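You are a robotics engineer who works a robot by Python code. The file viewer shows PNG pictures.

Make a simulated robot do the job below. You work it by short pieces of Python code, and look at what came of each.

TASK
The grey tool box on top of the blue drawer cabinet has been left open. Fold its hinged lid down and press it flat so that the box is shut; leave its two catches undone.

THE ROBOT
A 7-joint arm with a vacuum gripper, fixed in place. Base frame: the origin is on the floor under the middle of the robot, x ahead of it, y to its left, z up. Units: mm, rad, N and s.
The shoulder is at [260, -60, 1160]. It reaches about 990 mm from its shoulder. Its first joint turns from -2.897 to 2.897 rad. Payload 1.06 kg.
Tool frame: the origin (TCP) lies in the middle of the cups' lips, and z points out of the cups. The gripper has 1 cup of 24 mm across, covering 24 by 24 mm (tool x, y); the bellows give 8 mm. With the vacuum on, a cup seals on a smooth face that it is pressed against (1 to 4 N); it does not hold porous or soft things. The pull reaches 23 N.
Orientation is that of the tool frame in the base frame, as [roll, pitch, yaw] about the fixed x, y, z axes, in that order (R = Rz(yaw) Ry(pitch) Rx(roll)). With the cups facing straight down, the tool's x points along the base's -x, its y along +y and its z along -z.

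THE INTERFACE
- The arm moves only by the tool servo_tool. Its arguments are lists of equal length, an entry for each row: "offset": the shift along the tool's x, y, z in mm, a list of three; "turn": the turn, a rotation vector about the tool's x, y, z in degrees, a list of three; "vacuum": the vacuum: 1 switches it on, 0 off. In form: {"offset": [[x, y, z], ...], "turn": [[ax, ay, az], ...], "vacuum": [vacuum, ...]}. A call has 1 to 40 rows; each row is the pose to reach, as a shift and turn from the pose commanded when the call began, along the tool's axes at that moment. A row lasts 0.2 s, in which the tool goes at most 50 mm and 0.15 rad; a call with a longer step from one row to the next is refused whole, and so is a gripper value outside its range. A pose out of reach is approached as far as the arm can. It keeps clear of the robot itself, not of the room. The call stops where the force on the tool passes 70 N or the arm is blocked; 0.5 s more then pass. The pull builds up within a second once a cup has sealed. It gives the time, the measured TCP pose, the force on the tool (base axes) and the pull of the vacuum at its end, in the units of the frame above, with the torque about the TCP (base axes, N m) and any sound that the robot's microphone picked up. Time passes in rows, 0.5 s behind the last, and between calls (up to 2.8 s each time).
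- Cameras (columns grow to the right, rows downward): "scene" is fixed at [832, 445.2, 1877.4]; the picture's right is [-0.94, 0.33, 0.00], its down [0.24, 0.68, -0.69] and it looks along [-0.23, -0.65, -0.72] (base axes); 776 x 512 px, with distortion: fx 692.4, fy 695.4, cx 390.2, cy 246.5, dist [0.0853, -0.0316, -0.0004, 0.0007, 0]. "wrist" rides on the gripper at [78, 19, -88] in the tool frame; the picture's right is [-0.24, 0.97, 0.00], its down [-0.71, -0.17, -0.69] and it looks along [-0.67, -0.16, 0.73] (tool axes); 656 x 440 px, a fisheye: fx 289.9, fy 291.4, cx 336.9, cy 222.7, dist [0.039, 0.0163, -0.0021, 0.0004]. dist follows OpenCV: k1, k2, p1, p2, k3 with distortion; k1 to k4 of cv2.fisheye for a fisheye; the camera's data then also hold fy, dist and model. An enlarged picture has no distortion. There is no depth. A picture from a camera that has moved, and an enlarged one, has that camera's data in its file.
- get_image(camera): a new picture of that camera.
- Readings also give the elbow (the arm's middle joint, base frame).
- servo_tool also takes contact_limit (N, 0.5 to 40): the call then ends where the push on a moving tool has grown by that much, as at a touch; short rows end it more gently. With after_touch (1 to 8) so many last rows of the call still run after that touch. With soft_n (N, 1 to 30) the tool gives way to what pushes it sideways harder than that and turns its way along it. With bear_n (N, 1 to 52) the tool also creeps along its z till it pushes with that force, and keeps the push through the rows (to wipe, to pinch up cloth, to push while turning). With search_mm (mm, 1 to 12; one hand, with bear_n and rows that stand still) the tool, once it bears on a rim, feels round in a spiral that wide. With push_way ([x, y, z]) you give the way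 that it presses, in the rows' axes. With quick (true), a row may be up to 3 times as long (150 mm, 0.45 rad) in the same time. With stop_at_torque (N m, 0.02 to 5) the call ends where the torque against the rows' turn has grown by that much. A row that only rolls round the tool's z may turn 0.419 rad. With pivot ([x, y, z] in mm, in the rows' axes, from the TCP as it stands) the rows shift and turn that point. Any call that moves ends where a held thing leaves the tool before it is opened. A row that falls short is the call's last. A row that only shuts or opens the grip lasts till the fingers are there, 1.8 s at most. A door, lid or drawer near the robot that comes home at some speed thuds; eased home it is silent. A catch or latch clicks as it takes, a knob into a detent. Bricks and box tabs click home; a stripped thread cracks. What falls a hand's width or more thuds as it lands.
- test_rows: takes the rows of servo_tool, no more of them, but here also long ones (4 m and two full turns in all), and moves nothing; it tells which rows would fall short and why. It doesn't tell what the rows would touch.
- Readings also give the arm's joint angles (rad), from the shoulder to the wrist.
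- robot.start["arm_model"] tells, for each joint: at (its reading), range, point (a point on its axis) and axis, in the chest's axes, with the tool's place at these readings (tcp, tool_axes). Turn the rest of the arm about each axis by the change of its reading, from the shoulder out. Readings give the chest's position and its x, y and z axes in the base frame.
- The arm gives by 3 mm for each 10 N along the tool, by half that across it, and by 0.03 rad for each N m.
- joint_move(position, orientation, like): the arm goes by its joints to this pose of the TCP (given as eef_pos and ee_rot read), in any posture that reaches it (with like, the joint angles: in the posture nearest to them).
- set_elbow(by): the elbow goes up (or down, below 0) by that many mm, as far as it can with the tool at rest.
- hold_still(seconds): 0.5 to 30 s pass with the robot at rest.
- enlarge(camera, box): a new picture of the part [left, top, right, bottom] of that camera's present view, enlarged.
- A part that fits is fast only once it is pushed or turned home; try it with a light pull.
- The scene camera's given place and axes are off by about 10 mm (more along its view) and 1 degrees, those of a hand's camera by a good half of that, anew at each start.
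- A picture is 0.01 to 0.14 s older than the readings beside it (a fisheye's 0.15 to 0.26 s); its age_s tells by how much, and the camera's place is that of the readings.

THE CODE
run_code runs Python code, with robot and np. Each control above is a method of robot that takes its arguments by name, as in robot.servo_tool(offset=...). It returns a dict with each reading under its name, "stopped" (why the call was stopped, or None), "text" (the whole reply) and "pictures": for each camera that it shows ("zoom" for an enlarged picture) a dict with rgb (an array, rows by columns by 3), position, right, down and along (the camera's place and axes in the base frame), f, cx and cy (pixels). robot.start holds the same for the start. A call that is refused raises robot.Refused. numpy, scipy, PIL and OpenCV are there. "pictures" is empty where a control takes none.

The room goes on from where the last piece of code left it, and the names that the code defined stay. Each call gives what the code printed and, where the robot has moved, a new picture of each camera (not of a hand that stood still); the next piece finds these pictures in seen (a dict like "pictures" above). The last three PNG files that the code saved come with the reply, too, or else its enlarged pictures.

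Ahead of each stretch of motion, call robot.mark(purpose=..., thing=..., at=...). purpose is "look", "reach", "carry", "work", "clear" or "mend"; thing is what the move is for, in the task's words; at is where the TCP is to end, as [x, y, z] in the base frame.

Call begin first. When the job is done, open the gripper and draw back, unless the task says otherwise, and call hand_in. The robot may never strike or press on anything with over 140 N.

Request:
begin()

```text
The code runs in /workdir/runs/start0.
clock: 0.0
eef_pos: [496.1, -126.1, 1491.6]
ee_rot: [-3.141, -0.002, 3.141]
contact_force: [-0.3, 0.3, -0.2]
ft_torque: [0.02, -0.01, 0.02]
pull: 0.1
joint angles: [-0.005, -0.363, 0.003, 1.681, 0.002, 1.824, 0.009]
elbow: [149.7, -58.4, 1560.6]
chest position: [260.3, 0.2, 1159.5]
chest axes: [[1.0, 0.0, -0.0008], [0.0, 1.0, 0.0003], [0.0008, -0.0003, 1.0]]
at 0 s; pictures: scene, wrist
```

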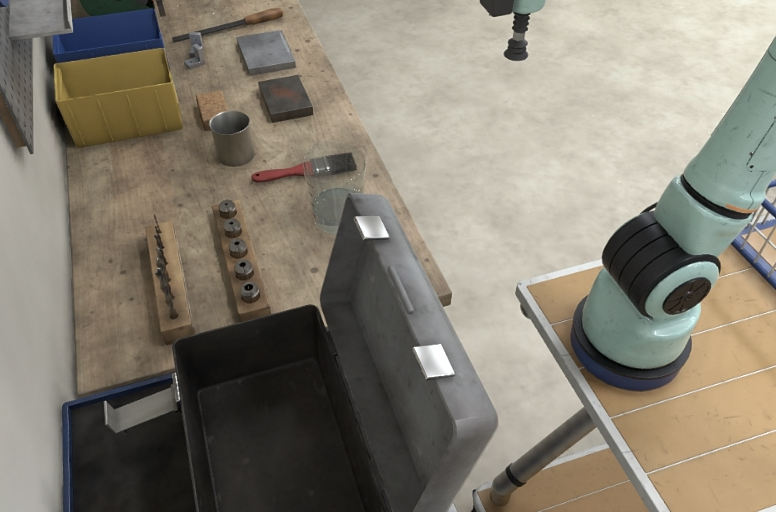

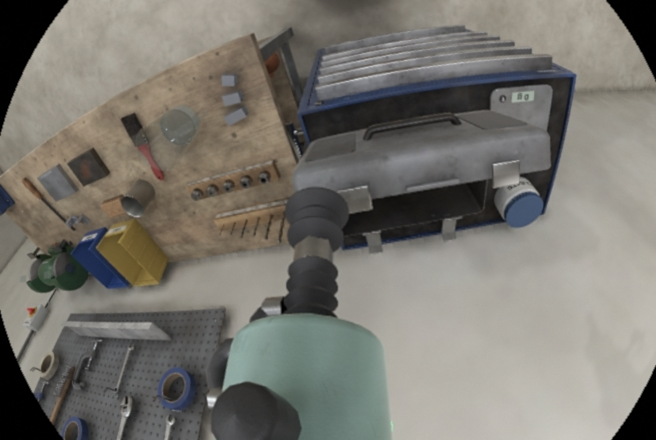

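```python
import json, cv2
from PIL import Image
s=robot.start
for k,v in s.items():
    if k!='pictures': print(k,v)
for c,p in s['pictures'].items():
    print(c,{k:(v if k!='rgb' else v.shape) for k,v in p.items()})
for c in ['scene','wrist']:
    im=Image.fromarray(s['pictures'][c]['rgb']); im.resize((im.width*2,im.height*2),Image.LANCZOS).save(c+'0.png')
```

```text
stopped None
text clock: 0.0
eef_pos: [496.1, -126.1, 1491.6]
ee_rot: [-3.141, -0.002, 3.141]
contact_force: [-0.3, 0.3, -0.2]
ft_torque: [0.02, -0.01, 0.02]
pull: 0.1
joint angles: [-0.005, -0.363, 0.003, 1.681, 0.002, 1.824, 0.009]
elbow: [149.7, -58.4, 1560.6]
chest position: [260.3, 0.2, 1159.5]
chest axes: [[1.0, 0.0, -0.0008], [0.0, 1.0, 0.0003], [0.0008, -0.0003, 1.0]]
clock 0.0
eef_pos [496.1, -126.1, 1491.6]
ee_rot [-3.141, -0.002, 3.141]
contact_force [-0.3, 0.3, -0.2]
ft_torque [0.02, -0.01, 0.02]
pull 0.1
joint angles [-0.005, -0.363, 0.003, 1.681, 0.002, 1.824, 0.009]
elbow [149.7, -58.4, 1560.6]
chest position [260.3, 0.2, 1159.5]
chest axes [[1.0, 0.0, -0.0008], [0.0, 1.0, 0.0003], [0.0008, -0.0003, 1.0]]
arm_model {'at': [-0.00489, -0.36303, 0.00314, 1.68023, 0.00122, 1.82457, 0.0082], 'range': [[-2.86234, 2.86234], [-1.46608, 2.05949], [-2.56563, 2.56563], [0.03491, 2.56563], [-2.86234, 2.86234], [-2.00713, 2.00713], [-3.00197, 3.00197]], 'point': [[-0.8, -59.7, -149.5], [-0.9, -59.7, 0.5], [-45.0, -59.9, 116.4], [-111.1, -60.0, 401.0], [-7.5, -59.1, 468.7], [234.3, -125.2, 531.5], [234.4, -125.2, 461.5]], 'axis': [[0.0008, -0.0003, -1.0], [-0.0049, 1.0, -0.0003], [-0.3559, -0.0015, 0.9345], [-0.0079, 1.0, -0.0014], [0.9678, 0.008, 0.2517], [-0.0082, 1.0, -0.0002], [0.0006, -0.0002, -1.0]], 'slides': [False, False, False, False, False, False, False], 'tcp': [234.5, -125.2, 333.5], 'tool_axes':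 [[-1.0, 0.0, -0.0006], [0.0, 1.0, -0.0002], [0.0006, -0.0002, -1.0]]}
scene {'position': array([ 832. ,  445.2, 1877.4]), 'right': array([-0.944 ,  0.3299,  0.    ]), 'down': array([ 0.2381,  0.6815, -0.692 ]), 'along': array([-0.2283, -0.6532, -0.7219]), 'f': 692.4, 'cx': 390.2, 'cy': 246.5, 'fy': 695.4, 'dist': array([ 0.0853, -0.0316, -0.0004,  0.0007,  0.    ]), 'model': 'radial', 'age_s': 0.077, 'rgb': (512, 776, 3)}
wrist {'position': array([ 419.5, -108.4, 1579.2]), 'right': array([ 2.349e-01,  9.721e-01, -3.000e-04]), 'down': array([ 0.7085, -0.1711,  0.6846]), 'along': array([ 0.6654, -0.161 , -0.7289]), 'f': 289.9, 'cx': 336.9, 'cy': 222.7, 'fy': 291.4, 'dist': array([ 0.039 ,  0.0163, -0.0021,  0.0004]), 'model': 'fisheye', 'age_s': 0.237, 'rgb': (440, 656, 3)}
at 0 s; pictures: scene0.png, wrist0.png
```

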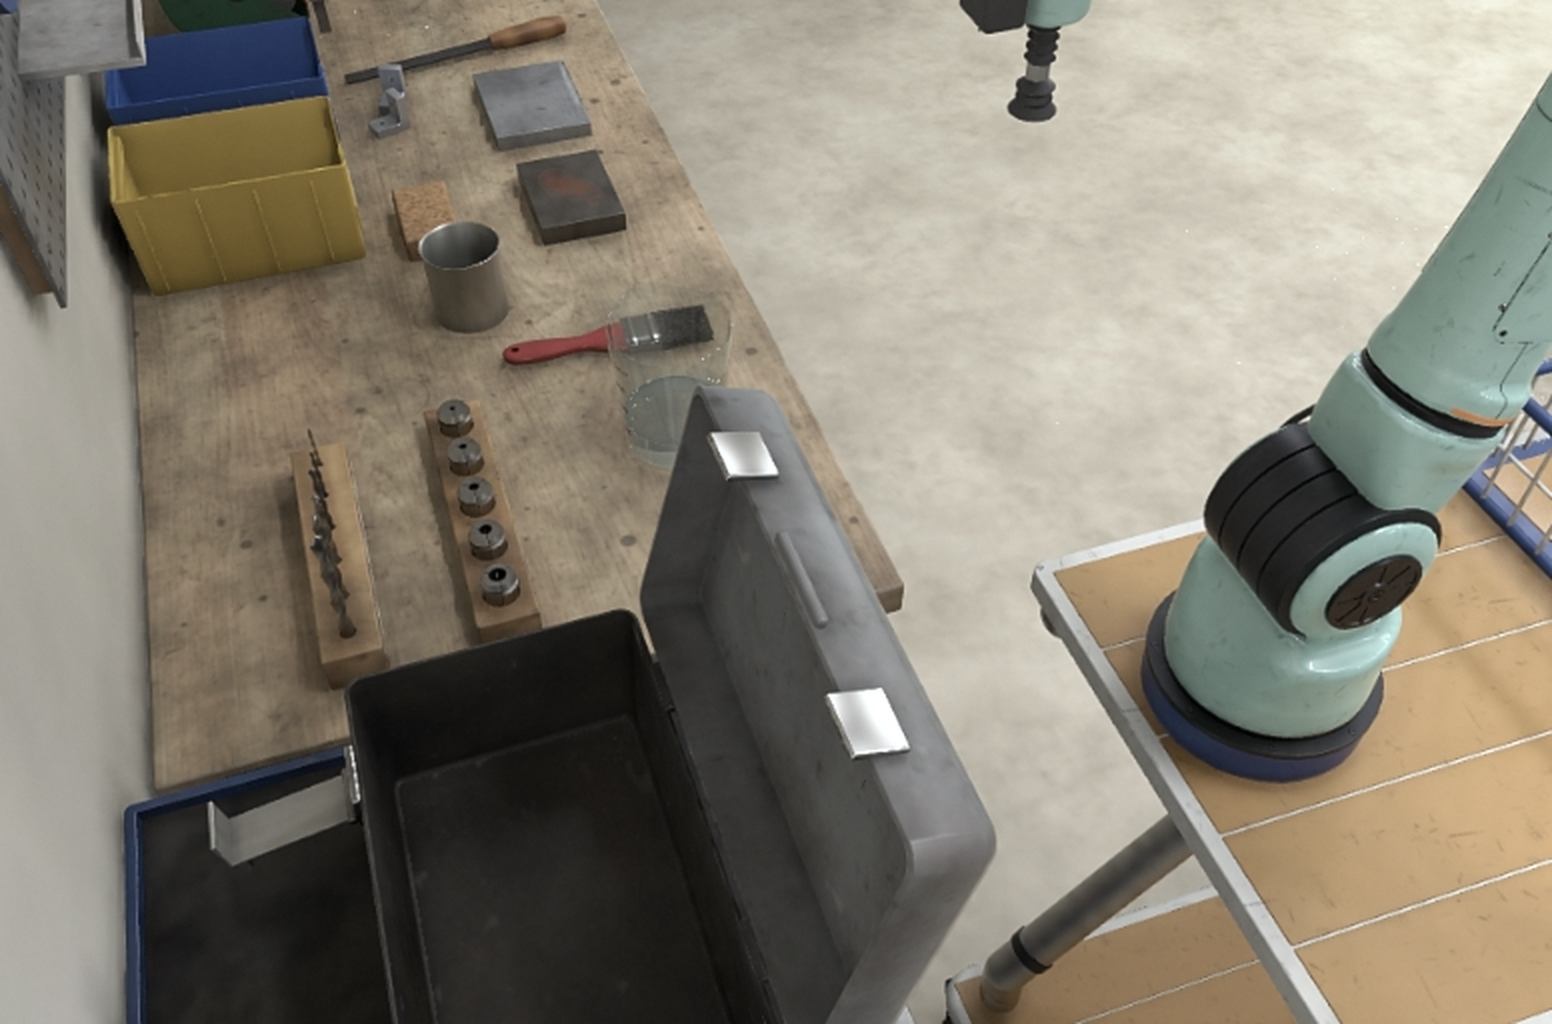

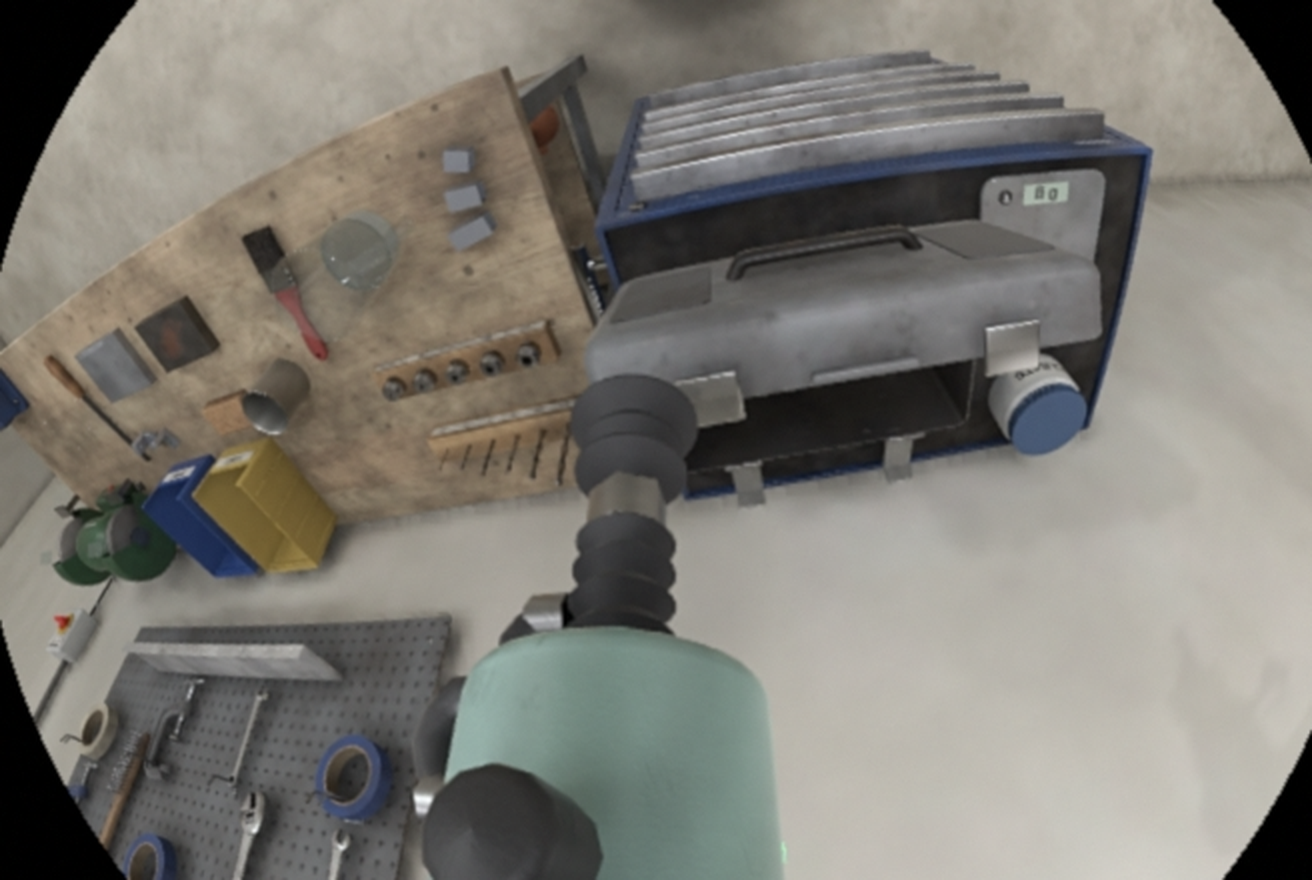

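```python
Z={}
for name,cam,box in [('w1','wrist',[280,90,440,230]),('w2','wrist',[420,70,580,250]),('s1','scene',[290,180,530,400])]:
    r=robot.enlarge(camera=cam,box=box)
    p=r['pictures']['zoom']; Z[name]=p
    print(name,{k:(v if k!='rgb' else v.shape) for k,v in p.items()})
    Image.fromarray(p['rgb']).save(name+'.png')
```

```text
w1 {'position': array([ 419.5, -108.4, 1579.2]), 'right': array([ 2.349e-01,  9.721e-01, -3.000e-04]), 'down': array([ 0.7085, -0.1711,  0.6846]), 'along': array([ 0.6654, -0.161 , -0.7289]), 'f': 1083.6, 'cx': 228.8, 'cy': 587.3, 'age_s': 0.237, 'rgb': (656, 656, 3)}
w2 {'position': array([ 419.5, -108.4, 1579.2]), 'right': array([ 2.349e-01,  9.721e-01, -3.000e-04]), 'down': array([ 0.7085, -0.1711,  0.6846]), 'along': array([ 0.6654, -0.161 , -0.7289]), 'f': 746.9, 'cx': -220.1, 'cy': 557.4, 'age_s': 0.237, 'rgb': (656, 656, 3)}
s1 {'position': array([ 832. ,  445.2, 1877.4]), 'right': array([-0.944 ,  0.3299,  0.    ]), 'down': array([ 0.2381,  0.6815, -0.692 ]), 'along': array([-0.2283, -0.6532, -0.7219]), 'f': 1626.3, 'cx': 341.8, 'cy': 155.3, 'age_s': 0.077, 'rgb': (513, 776, 3)}
at 0 s; pictures: w1.png, w2.png, s1.png
```

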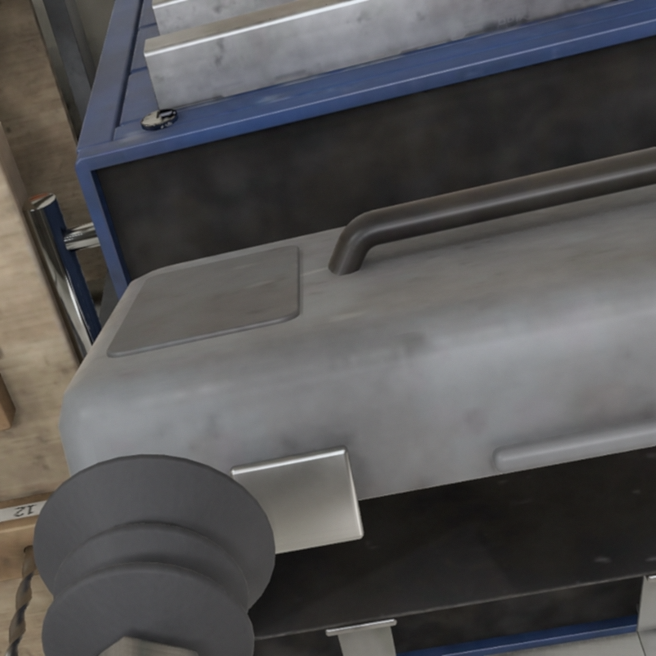

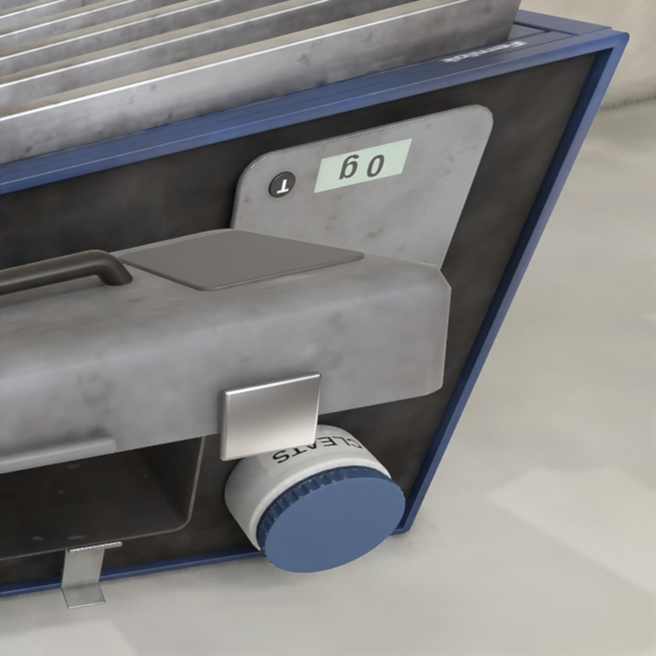

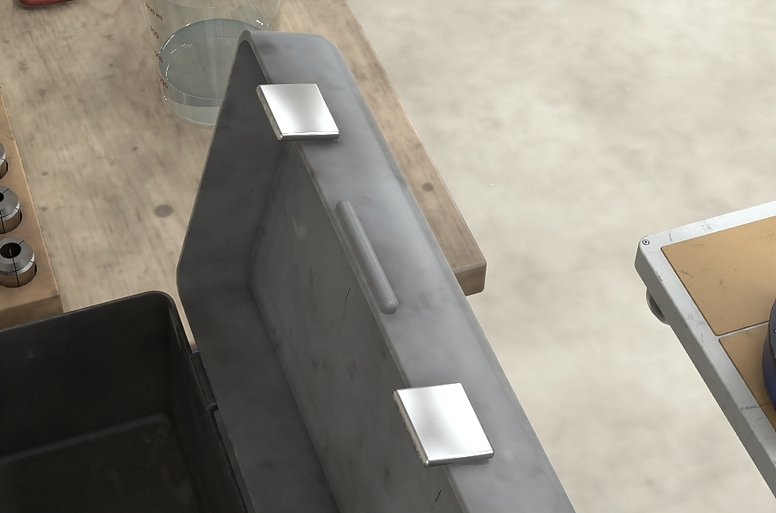

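```python
def ray(p,u,v):
    f=p['f']; fy=p.get('fy',f)
    K=np.array([[f,0,p['cx']],[0,fy,p['cy']],[0,0,1.]])
    m=p.get('model')
    pt=np.array([[[u,v]]],float)
    if m=='fisheye': x,y=cv2.fisheye.undistortPoints(pt,K,np.array(p['dist'],float))[0,0]
    elif m=='radial': x,y=cv2.undistortPoints(pt,K,np.array(p['dist'],float))[0,0]
    else: x,y=(u-p['cx'])/f,(v-p['cy'])/fy
    d=np.array(p['right'])*x+np.array(p['down'])*y+np.array(p['along'])
    return np.array(p['position'],float),d/np.linalg.norm(d)
def tri(*rs):
    A=np.zeros((3,3));b=np.zeros(3)
    for o,d in rs:
        M=np.eye(3)-np.outer(d,d);A+=M;b+=M@o
    X=np.linalg.solve(A,b)
    return X,[round(float(np.linalg.norm(np.cross(X-o,d))),1) for o,d in rs]
def proj(p,X):
    X=np.atleast_2d(np.array(X,float))-p['position']
    c=np.stack([X@p['right'],X@p['down'],X@p['along']],1)
    f=p['f']; fy=p.get('fy',f)
    K=np.array([[f,0,p['cx']],[0,fy,p['cy']],[0,0,1.]])
    m=p.get('model')
    if m=='fisheye': return cv2.fisheye.projectPoints(c[None],np.zeros(3),np.zeros(3),K,np.array(p['dist'],float))[0][0]
    return cv2.projectPoints(c,np.zeros(3),np.zeros(3),K,np.array(p['dist'],float) if m=='radial' else np.zeros(5))[0][:,0]
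def onz(r,z):
    o,d=r; return o+d*(z-o[2])/d[2]
np.set_printoptions(precision=1,suppress=True)
S0=s['pictures']['scene'];W0=s['pictures']['wrist']
for n,a,w,b in [('A--',(317,84),'w1',(232,468)),('A-+',(339,134),'w1',(345,448)),('A++',(282,137),'w1',(363,537)),
 ('B+-',(397,390),'w2',(224,460)),('B--',(461,383),'w2',(226,391)),('B-+',(494,454),'w2',(320,374)),('B++',(428,462),'w2',(315,443)),
 ('lip-',(342,203),'w1',(495,460)),('lip+',(392,311),'w2',(115,443))]:
    print(n,*tri(ray(Z['s1'],*a),ray(Z[w],*b)))
print('tcp',proj(S0,s['eef_pos']),proj(W0,s['eef_pos']))
for name,cam,box in [('s2','scene',[40,280,280,512]),('s3','scene',[280,290,520,512]),('s4','scene',[460,0,580,80])]:
    r=robot.enlarge(camera=cam,box=box)
    p=r['pictures']['zoom']; Z[name]=p
    Image.fromarray(p['rgb']).save(name+'.png')
print(proj(Z['s4'],s['eef_pos']))
```

```text
A-- [ 638.1 -158.1 1275.6] [3.8, 3.8]
A-+ [ 639.4 -118.8 1275.1] [3.6, 3.6]
A++ [ 671.  -117.9 1285.2] [4.4, 4.4]
B+- [ 671.6   50.9 1285.9] [3.6, 3.6]
B-- [ 639.9   50.8 1275.8] [3.0, 3.0]
B-+ [ 640.7   90.7 1275.7] [2.9, 2.9]
B++ [ 672.    90.8 1285.7] [3.0, 3.0]
lip- [ 654.7  -69.8 1277.7] [3.3, 3.3]
lip+ [ 655.6    2.5 1277.8] [3.6, 3.6]
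tcp [[513.7  51.5]] [[338.9 216.1]]
[[348.6 328. ]]
at 0 s; pictures: s2.png, s3.png, s4.png
```

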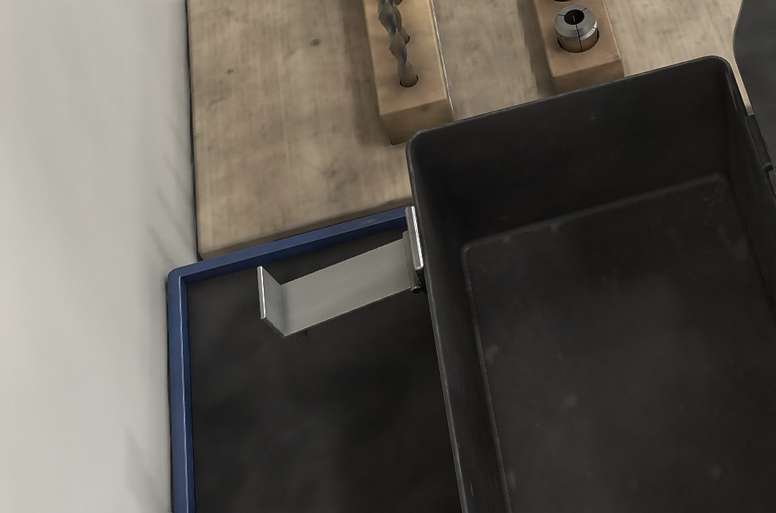

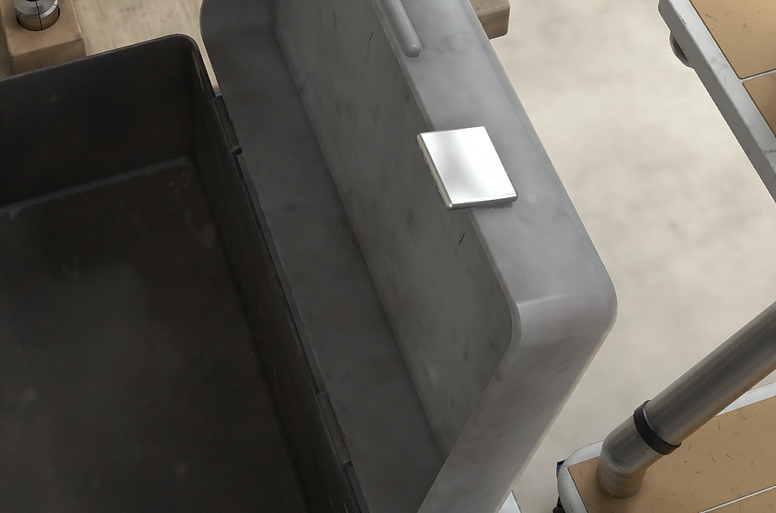

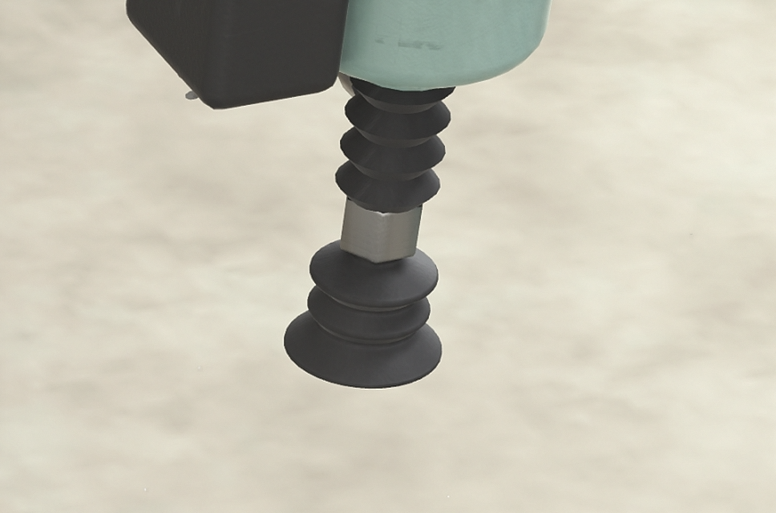

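```python
for name,cam,box in [('w3','wrist',[260,170,400,330]),('w4','wrist',[100,20,310,230]),('s5','scene',[170,10,470,320])]:
    r=robot.enlarge(camera=cam,box=box)
    p=r['pictures']['zoom']; Z[name]=p
    print(name,{k:(v if k!='rgb' else v.shape) for k,v in p.items()})
    Image.fromarray(p['rgb']).resize((p['rgb'].shape[1]*2,p['rgb'].shape[0]*2),Image.LANCZOS).save(name+'.png')
print(Z['s4']['f'])
```

```text
w3 {'position': array([ 419.5, -108.4, 1579.2]), 'right': array([ 0.2,  1. , -0. ]), 'down': array([ 0.7, -0.2,  0.7]), 'along': array([ 0.7, -0.2, -0.7]), 'f': 1134.7, 'cx': 357.5, 'cy': 211.3, 'age_s': 0.237, 'rgb': (656, 656, 3)}
w4 {'position': array([ 419.5, -108.4, 1579.2]), 'right': array([ 0.2,  1. , -0. ]), 'down': array([ 0.7, -0.2,  0.7]), 'along': array([ 0.7, -0.2, -0.7]), 'f': 577.1, 'cx': 709.5, 'cy': 620.9, 'age_s': 0.237, 'rgb': (656, 656, 3)}
s5 {'position': array([ 832. ,  445.2, 1877.4]), 'right': array([-0.9,  0.3,  0. ]), 'down': array([ 0.2,  0.7, -0.7]), 'along': array([-0.2, -0.7, -0.7]), 'f': 1160.3, 'cx': 504.2, 'cy': 390.5, 'age_s': 0.077, 'rgb': (513, 776, 3)}
4513.3
at 0 s; pictures: w3.png, w4.png, s5.png
```

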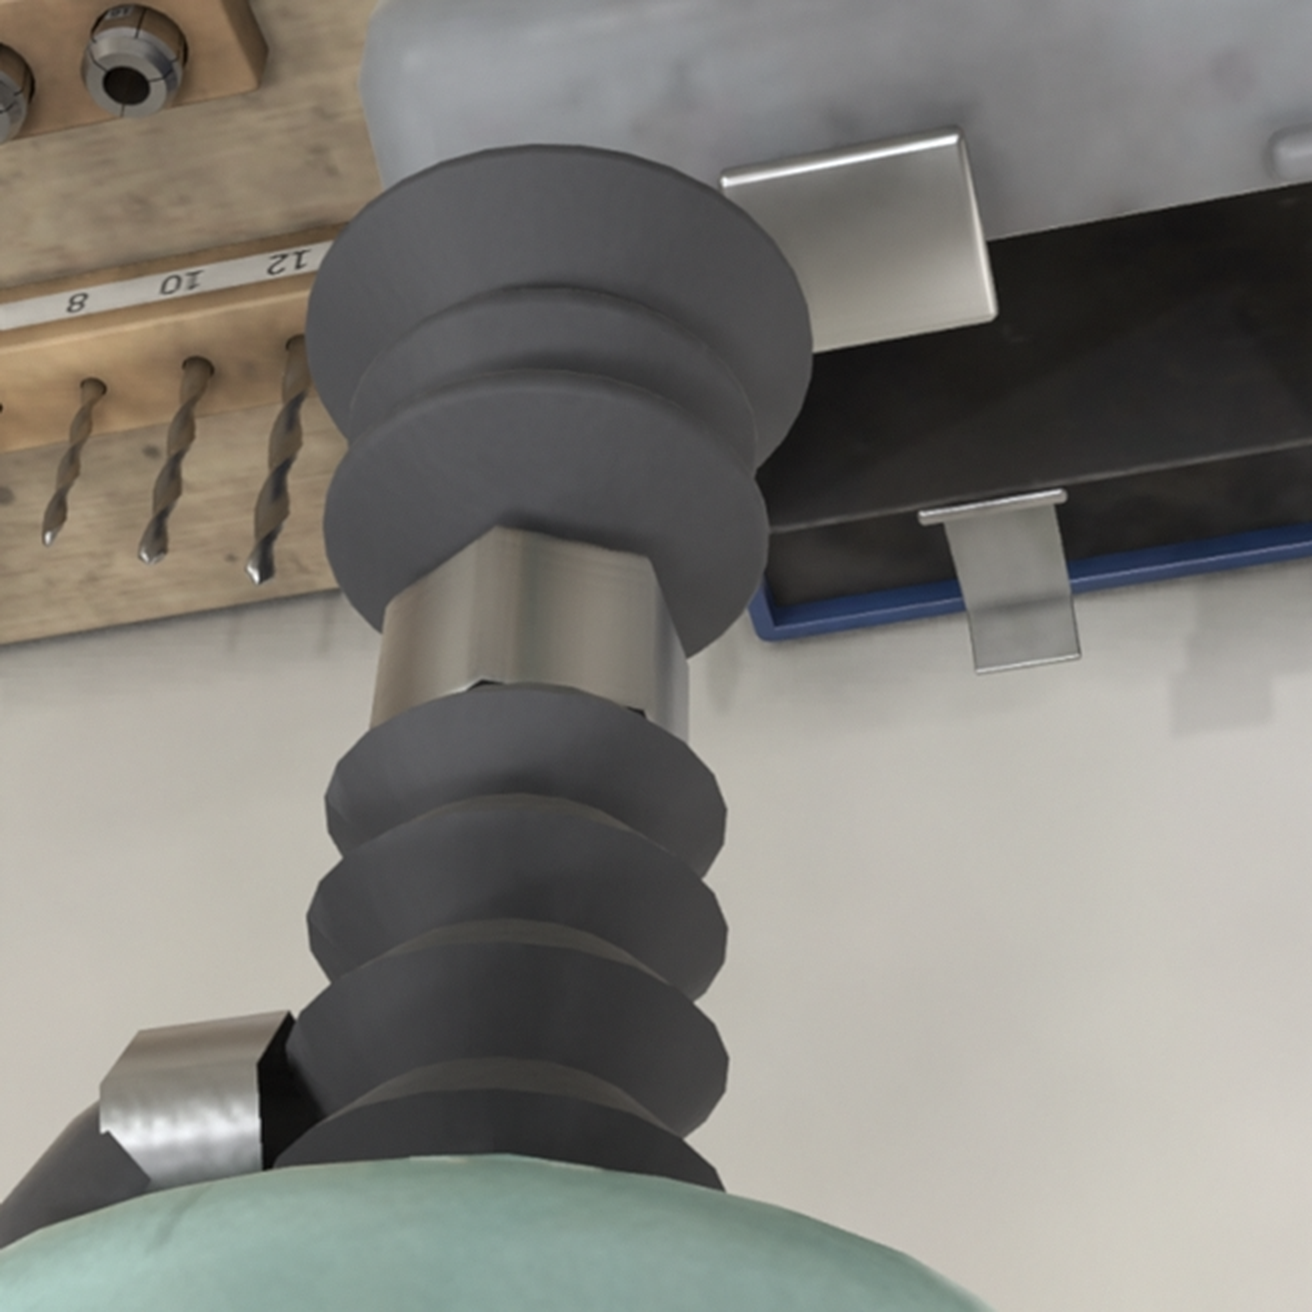

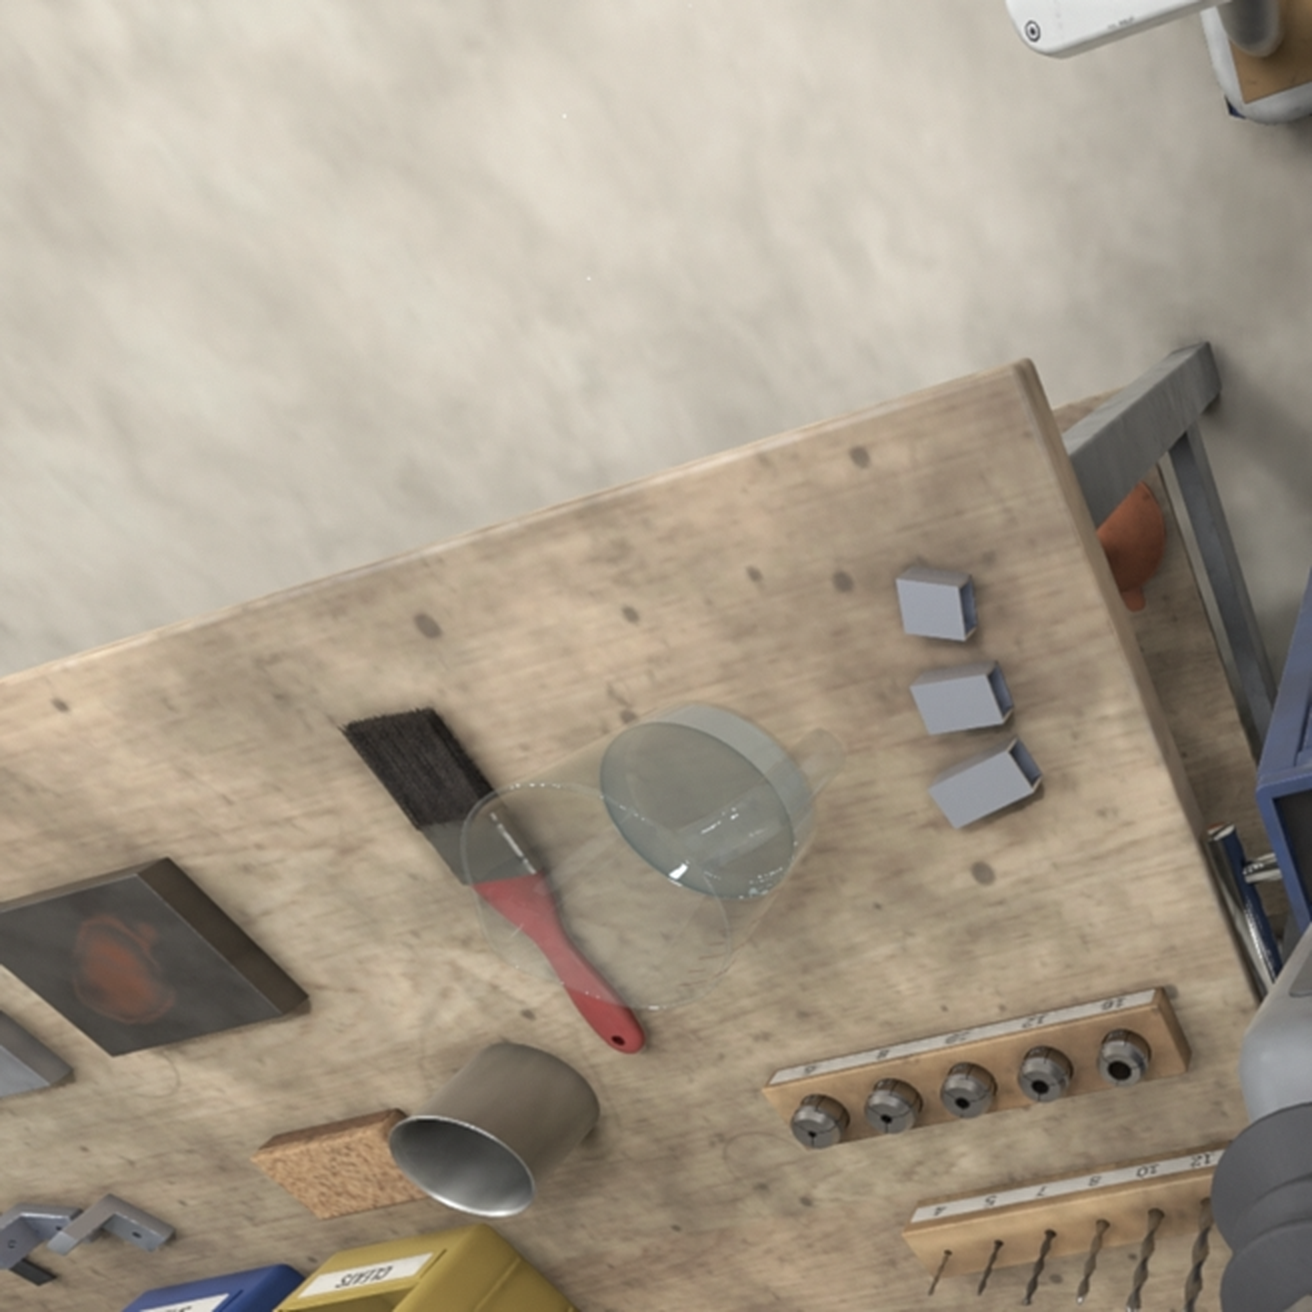

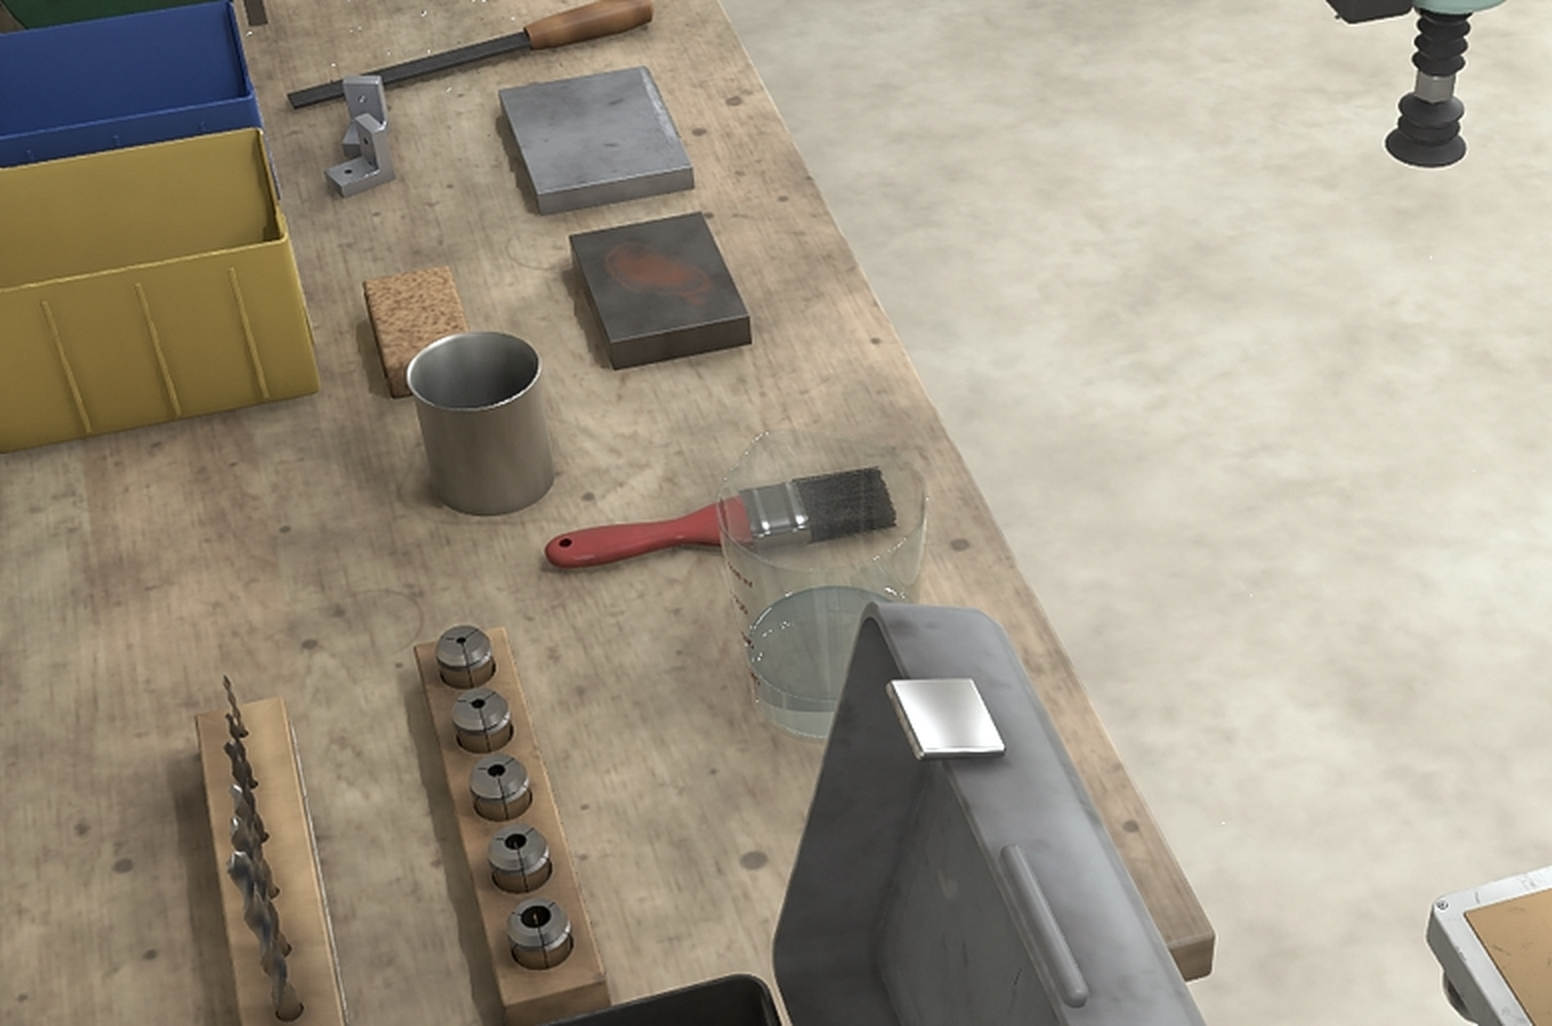

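```python
from scipy.optimize import least_squares
from scipy.spatial.transform import Rotation as Rot
h=lambda u,v:((u+.5)/2-.5,(v+.5)/2-.5)
C=[('brush','s5',h(566,544),'w4',h(618,1040)),
('c1','s5',h(462,640),'w4',h(812,1135)),('c2','s5',h(478,704),'w4',h(886,1119)),('c3','s5',h(496,771),'w4',h(962,1103)),('c4','s5',h(516,841),'w4',h(1040,1087)),('c5','s5',h(536,916),'w4',h(1121,1071)),
('k1','s5',h(753,860),'w4',h(983,873)),('k2','s5',h(960,544),'w4',h(427,625)),('k3','s5',h(1131,826),'w4',h(860,457)),('k4','s5',h(876,341),'w4',h(60,706)),('k5','s5',h(588,496),'w4',h(527,1014)),
('screw','s5',h(1441,905),'w4',h(1032,31)),('rust','s5',h(570,236),'w4',h(113,1055)),
('t1','s2',(260,267),'w3',h(976,671)),('t2','s2',(263,318),'w3',h(1081,657)),('b1','s2',(411,207),'w3',h(921,517)),('b2','s2',(421,268),'w3',h(1066,495)),
('A--','s1',(317,84),'w1',(232,468)),('A-+','s1',(339,134),'w1',(345,448)),('A++','s1',(282,137),'w1',(363,537)),
('B+-','s1',(397,390),'w2',(224,460)),('B--','s1',(461,383),'w2',(226,391)),('B-+','s1',(494,454),'w2',(320,374)),('B++','s1',(428,462),'w2',(315,443))]
R0=Rot.from_euler('xyz',s['ee_rot']).as_matrix(); P0=np.array(s['eef_pos'])
def adj(p,x):
    # x: position shift and rotation, in camera axes
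    A=np.stack([p['right'],p['down'],p['along']],1)
    B=A@Rot.from_rotvec(x[3:6]).as_matrix()
    q=dict(p); q['position']=p['position']+A@x[:3]; q['right'],q['down'],q['along']=B.T
    return q
def res(x,out=False):
    r=[];X={}
    for n,a,ua,b,ub in C:
        pa,pb=adj(Z[a],x[:6]),adj(Z[b],x[6:])
        P,_=tri(ray(pa,*ua),ray(pb,*ub));X[n]=P
        r+=list((proj(pa,P)[0]-ua)/1.0)+list((proj(pb,P)[0]-ub)/1.0)
    r+=list((proj(adj(Z['s4'],x[:6]),P0)[0]-(363,344))/5)
    r+=list((proj(adj(Z['w3'],x[6:]),P0)[0]-h(560,338))/7)
    # cup width in wrist view: 252 px
    pw=adj(Z['w3'],x[6:]); a=np.linspace(0,2*np.pi,60); ring=P0+12.5*np.stack([np.cos(a),np.sin(a),0*a],1)
    r.append((np.ptp(proj(pw,ring)[:,0])-252)/5)
    for g in [['k1','k2','k3','k4','k5'],['c1','c2','c3','c4','c5'],['A--','A-+','B--','B-+'],['A++','B+-','B++']]:
        z=np.array([X[k][2] for k in g]); r+=list((z-z.mean())/0.7)
    r+=list(x[:3]/np.array([8,8,12]))+list(x[3:6]/0.012)+list(x[6:9]/5)+list(x[9:]/0.007)
    return X if out else np.array(r)
sol=least_squares(res,np.zeros(12),x_scale=[1,1,1,.001,.001,.001]*2)
xc=sol.x; print(sol.cost,xc[:3],np.degrees(xc[3:6]),xc[6:9],np.degrees(xc[9:]))
X=res(xc,True)
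for k,v in X.items(): print(k,v)
ZS=lambda n:adj(Z[n],xc[:6]); ZW=lambda n:adj(Z[n],xc[6:])
a=np.linspace(0,2*np.pi,60); ring=P0+12*np.stack([np.cos(a),np.sin(a),0*a],1)
print(np.ptp(proj(ZS('s4'),ring),axis=0),proj(ZW('w3'),ring).min(0)*2,proj(ZW('w3'),ring).max(0)*2)
for name,cam,box in [('s6','scene',[290,280,370,380]),('s7','scene',[150,330,230,420]),('s8','scene',[340,400,420,512])]:
    r=robot.enlarge(camera=cam,box=box)
    p=r['pictures']['zoom']; Z[name]=p
    Image.fromarray((255*(p['rgb']/255.)**0.6).astype(np.uint8)).save(name+'.png')
```

```text
10.586850232825396 [-3.1 -3.8  0.5] [-0.1  0.  -0. ] [8.1 1.3 4. ] [0.  0.3 0. ]
brush [ 724.9 -732.4  905.8]
c1 [ 805.3 -619.9  944.5]
c2 [ 806.1 -564.5  942.7]
c3 [ 806.2 -507.7  942.4]
c4 [ 805.8 -450.   943.6]
c5 [ 806.  -392.1  944.7]
k1 [ 679.2 -440.4  891.2]
k2 [ 479.9 -664.6  890.8]
k3 [ 465.9 -394.2  891.1]
k4 [ 466.3 -897.4  891.6]
k5 [ 699.1 -792.8  891.2]
screw [ 358.8 -230.5  959.6]
rust [  651. -1064.   916.]
t1 [1025.3 -150.6 1067.2]
t2 [1025.8 -114.5 1067.8]
b1 [ 933.3 -154.5 1079.8]
b2 [ 933.2 -109.1 1080.8]
A-- [ 640.1 -150.5 1283.3]
A-+ [ 641.2 -112.1 1282.9]
A++ [ 672.4 -111.4 1292.4]
B+- [ 672.5   53.7 1292.8]
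B-- [ 641.2   53.5 1283.1]
B-+ [ 641.9   92.6 1282.8]
B++ [ 672.8   92.8 1292.4]
[150.   79.3] [316.3 150.8] [797.5 513.4]
at 0 s; pictures: s6.png, s7.png, s8.png
```

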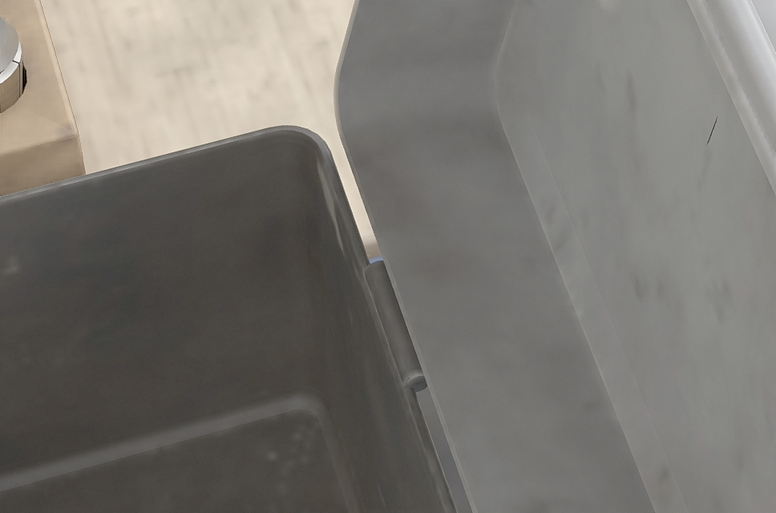

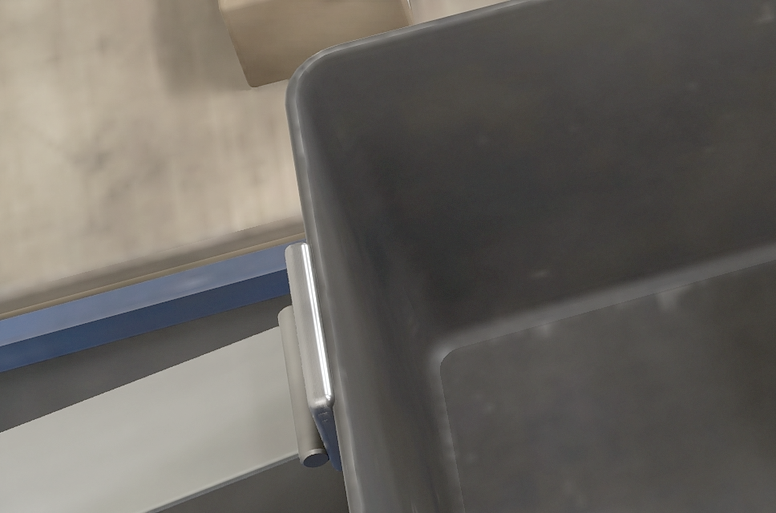

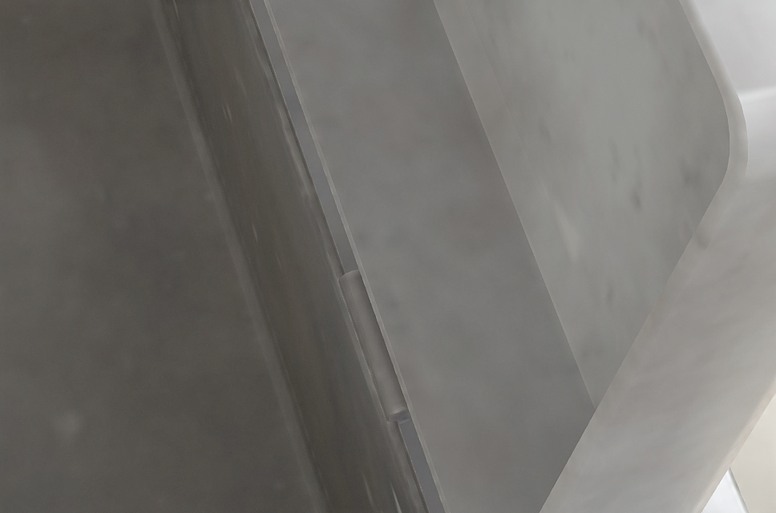

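```python
for z in [1070,1080,1090,1100,1110]:
    print(z,[onz(ray(ZS(n),*u),z)[:2] for n,u in [('s6',(375,267)),('s6',(415,381)),('s8',(350,279)),('s8',(398,414))]])
    print('   front rim scene',[onz(ray(ZS(n),*u),z)[:2] for n,u in [('s7',(291,150)),('s7',(352,500)),('s2',(461,500))]],'wrist',[onz(ray(ZW(n),*u),z)[:2] for n,u in [('w3',h(800,527)),('w3',h(1300,447)),('w2',(10,560)),('w2',(170,531))]])
    print('   side rim scene',[onz(ray(ZS(n),*u),z)[:2] for n,u in [('s7',(400,29)),('s6',(200,143))]],'wrist +y',[onz(ray(ZW(n),*u),z)[:2] for n,u in [('w2',(203,440)),('w2',(191,510))]])
def ony(r,y):
    o,d=r; return o+d*(y-o[1])/d[1]
```

```text
1070 [array([ 719.3, -158.9]), array([ 719.4, -118.2]), array([720.2,  48.9]), array([720.2,  88.5])]
   front rim scene [array([ 933.1, -190.4]), array([932.2, -88.6]), array([933.2,  33.6])] wrist [array([ 938.8, -194.1]), array([940.5, -36.1]), array([941.9,  -1.3]), array([939.1, 140.3])]
   side rim scene [array([ 902.7, -218.4]), array([ 754.9, -218.3])] wrist +y [array([841.6, 155.1]), array([917.5, 155.5])]
1080 [array([ 720.7, -151.5]), array([ 720.9, -111.2]), array([721.7,  53.7]), array([721.6,  92.9])]
   front rim scene [array([ 931.9, -182.6]), array([931. , -82.1]), array([931.9,  38.7])] wrist [array([ 928.7, -192.2]), array([930.4, -37.4]), array([931.7,  -3.3]), array([929. , 135.6])]
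   side rim scene [array([ 901.8, -210.3]), array([ 755.9, -210.1])] wrist +y [array([833.4, 150. ]), array([907.8, 150.4])]
1090 [array([ 722.1, -144. ]), array([ 722.3, -104.3]), array([723.1,  58.6]), array([723. ,  97.2])]
   front rim scene [array([ 930.6, -174.8]), array([929.8, -75.5]), array([930.7,  43.7])] wrist [array([ 918.5, -190.4]), array([920.2, -38.7]), array([921.5,  -5.3]), array([918.8, 130.8])]
   side rim scene [array([ 901. , -202.1]), array([ 756.9, -202. ])] wrist +y [array([825.2, 144.9]), array([898.1, 145.4])]
1100 [array([ 723.5, -136.6]), array([723.7, -97.4]), array([724.5,  63.4]), array([724.4, 101.6])]
   front rim scene [array([ 929.4, -167. ]), array([928.6, -69. ]), array([929.5,  48.7])] wrist [array([ 908.4, -188.6]), array([910., -40.]), array([911.3,  -7.3]), array([908.7, 126. ])]
   side rim scene [array([ 900.1, -194. ]), array([ 757.9, -193.8])] wrist +y [array([817. , 139.9]), array([888.4, 140.3])]
1110 [array([ 725. , -129.2]), array([725.1, -90.5]), array([725.9,  68.3]), array([725.9, 105.9])]
   front rim scene [array([ 928.2, -159.2]), array([927.3, -62.5]), array([928.3,  53.8])] wrist [array([ 898.3, -186.8]), array([899.9, -41.3]), array([901.2,  -9.2]), array([898.6, 121.3])]
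   side rim scene [array([ 899.3, -185.8]), array([ 758.8, -185.7])] wrist +y [array([808.8, 134.8]), array([878.7, 135.2])]
at 0 s; pictures: none, as the robot has not moved
```

```python
H=np.array([721.2,-29.5,1080.]); yaw=-0.004
Rb=Rot.from_euler('z',yaw).as_matrix()
def frame(th):
    t=np.radians(th); return Rb@np.array([[np.cos(t),0,-np.sin(t)],[0,1,0],[np.sin(t),0,np.cos(t)]])
def L(th,r,y,n): return H+frame(th)@np.array([r,y,n],float)
def onlid(ry,th,n=None,r=None,y=None):
    o,d=ry;F=frame(th);o=F.T@(o-H);d=F.T@d
    i,v=(2,n) if n is not None else ((0,r) if r is not None else (1,y))
    return o+d*(v-o[i])/d[i]
th0=107.2
for k in ['A--','A++','B--','B++']: print(k,frame(th0).T@(X[k]-H))
for n in [50,55,60,65,70]:
    print(n,[onlid(ray(ZW(w),*u),th0,n=n)[:2] for w,u in [('w1',(107,356)),('w1',(299,316)),('w1',(299,246)),('w1',(148,279)),('w2',(205,290)),('w2',(366,256)),('w2',(232,229)),('w2',(115,256))]])
print('side',[onlid(ray(ZS('s3'),*u),th0,y=180) for u in [(470,430),(430,500),(560,415),(510,497),(616,310)]])
def overlay(p,lines,name,sc=1):
    im=np.ascontiguousarray(cv2.resize(p['rgb'],None,fx=sc,fy=sc,interpolation=cv2.INTER_CUBIC))
    for pts,col in lines:
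        pts=np.array(pts); dense=np.concatenate([np.linspace(pts[i],pts[i+1],15) for i in range(len(pts)-1)])
        uv=(proj(p,dense)+.5)*sc-.5
        cv2.polylines(im,[np.round(uv*16).astype(np.int32)],False,col,1,cv2.LINE_AA,4)
    Image.fromarray(im).save(name)
def lidlines(th,T):
    rect=lambda n:[L(th,r,y,n) for r,y in [(3,-180),(211,-180),(211,180),(3,180),(3,-180)]]
    return [(rect(0),(255,0,0)),(rect(T),(0,255,0)),([L(0,r,y,-1) for r,y in [(3,-180),(211,-180),(211,180),(3,180),(3,-180)]],(255,255,0))]
overlay(adj(S0,xc[:6]),lidlines(th0,58),'o1.png',2)
overlay(adj(W0,xc[6:]),lidlines(th0,58),'o2.png',2)
```

```text
A-- [ 218.1 -121.4   16.9]
A++ [217.2 -82.1 -16.5]
B-- [217.8  82.7  16.7]
B++ [217.4 122.1 -16.1]
50 [array([ 159.5, -166.1]), array([160.2, -92.2]), array([  0.1, -93.1]), array([  -0.9, -171.7]), array([157.7,  98.4]), array([157.5, 171.7]), array([-17.6, 189.4]), array([-12.6, 110.5])]
55 [array([ 183. , -160.7]), array([183.7, -91.1]), array([ 32.9, -92. ]), array([  32., -166.]), array([181.3,  88.4]), array([181.1, 157.4]), array([ 16.3, 174.1]), array([20.9, 99.8])]
60 [array([ 206.6, -155.3]), array([207.2, -89.9]), array([ 65.7, -90.8]), array([  64.9, -160.2]), array([204.9,  78.4]), array([204.8, 143.2]), array([ 50.1, 158.8]), array([54.5, 89.1])]
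65 [array([ 230.1, -149.8]), array([230.7, -88.8]), array([ 98.5, -89.6]), array([  97.7, -154.5]), array([228.6,  68.4]), array([228.4, 128.9]), array([ 84. , 143.5]), array([88. , 78.4])]
70 [array([ 253.6, -144.4]), array([254.1, -87.7]), array([131.3, -88.5]), array([ 130.6, -148.7]), array([252.2,  58.4]), array([252. , 114.6]), array([117.8, 128.2]), array([121.6,  67.7])]
side [array([130.5, 180. ,   0.2]), array([ 68.7, 180. ,   1.7]), array([129., 180.,  47.]), array([ 54.2, 180. ,  50. ]), array([213.4, 180. ,  39.2])]
at 0 s; pictures: o1.png, o2.png
```

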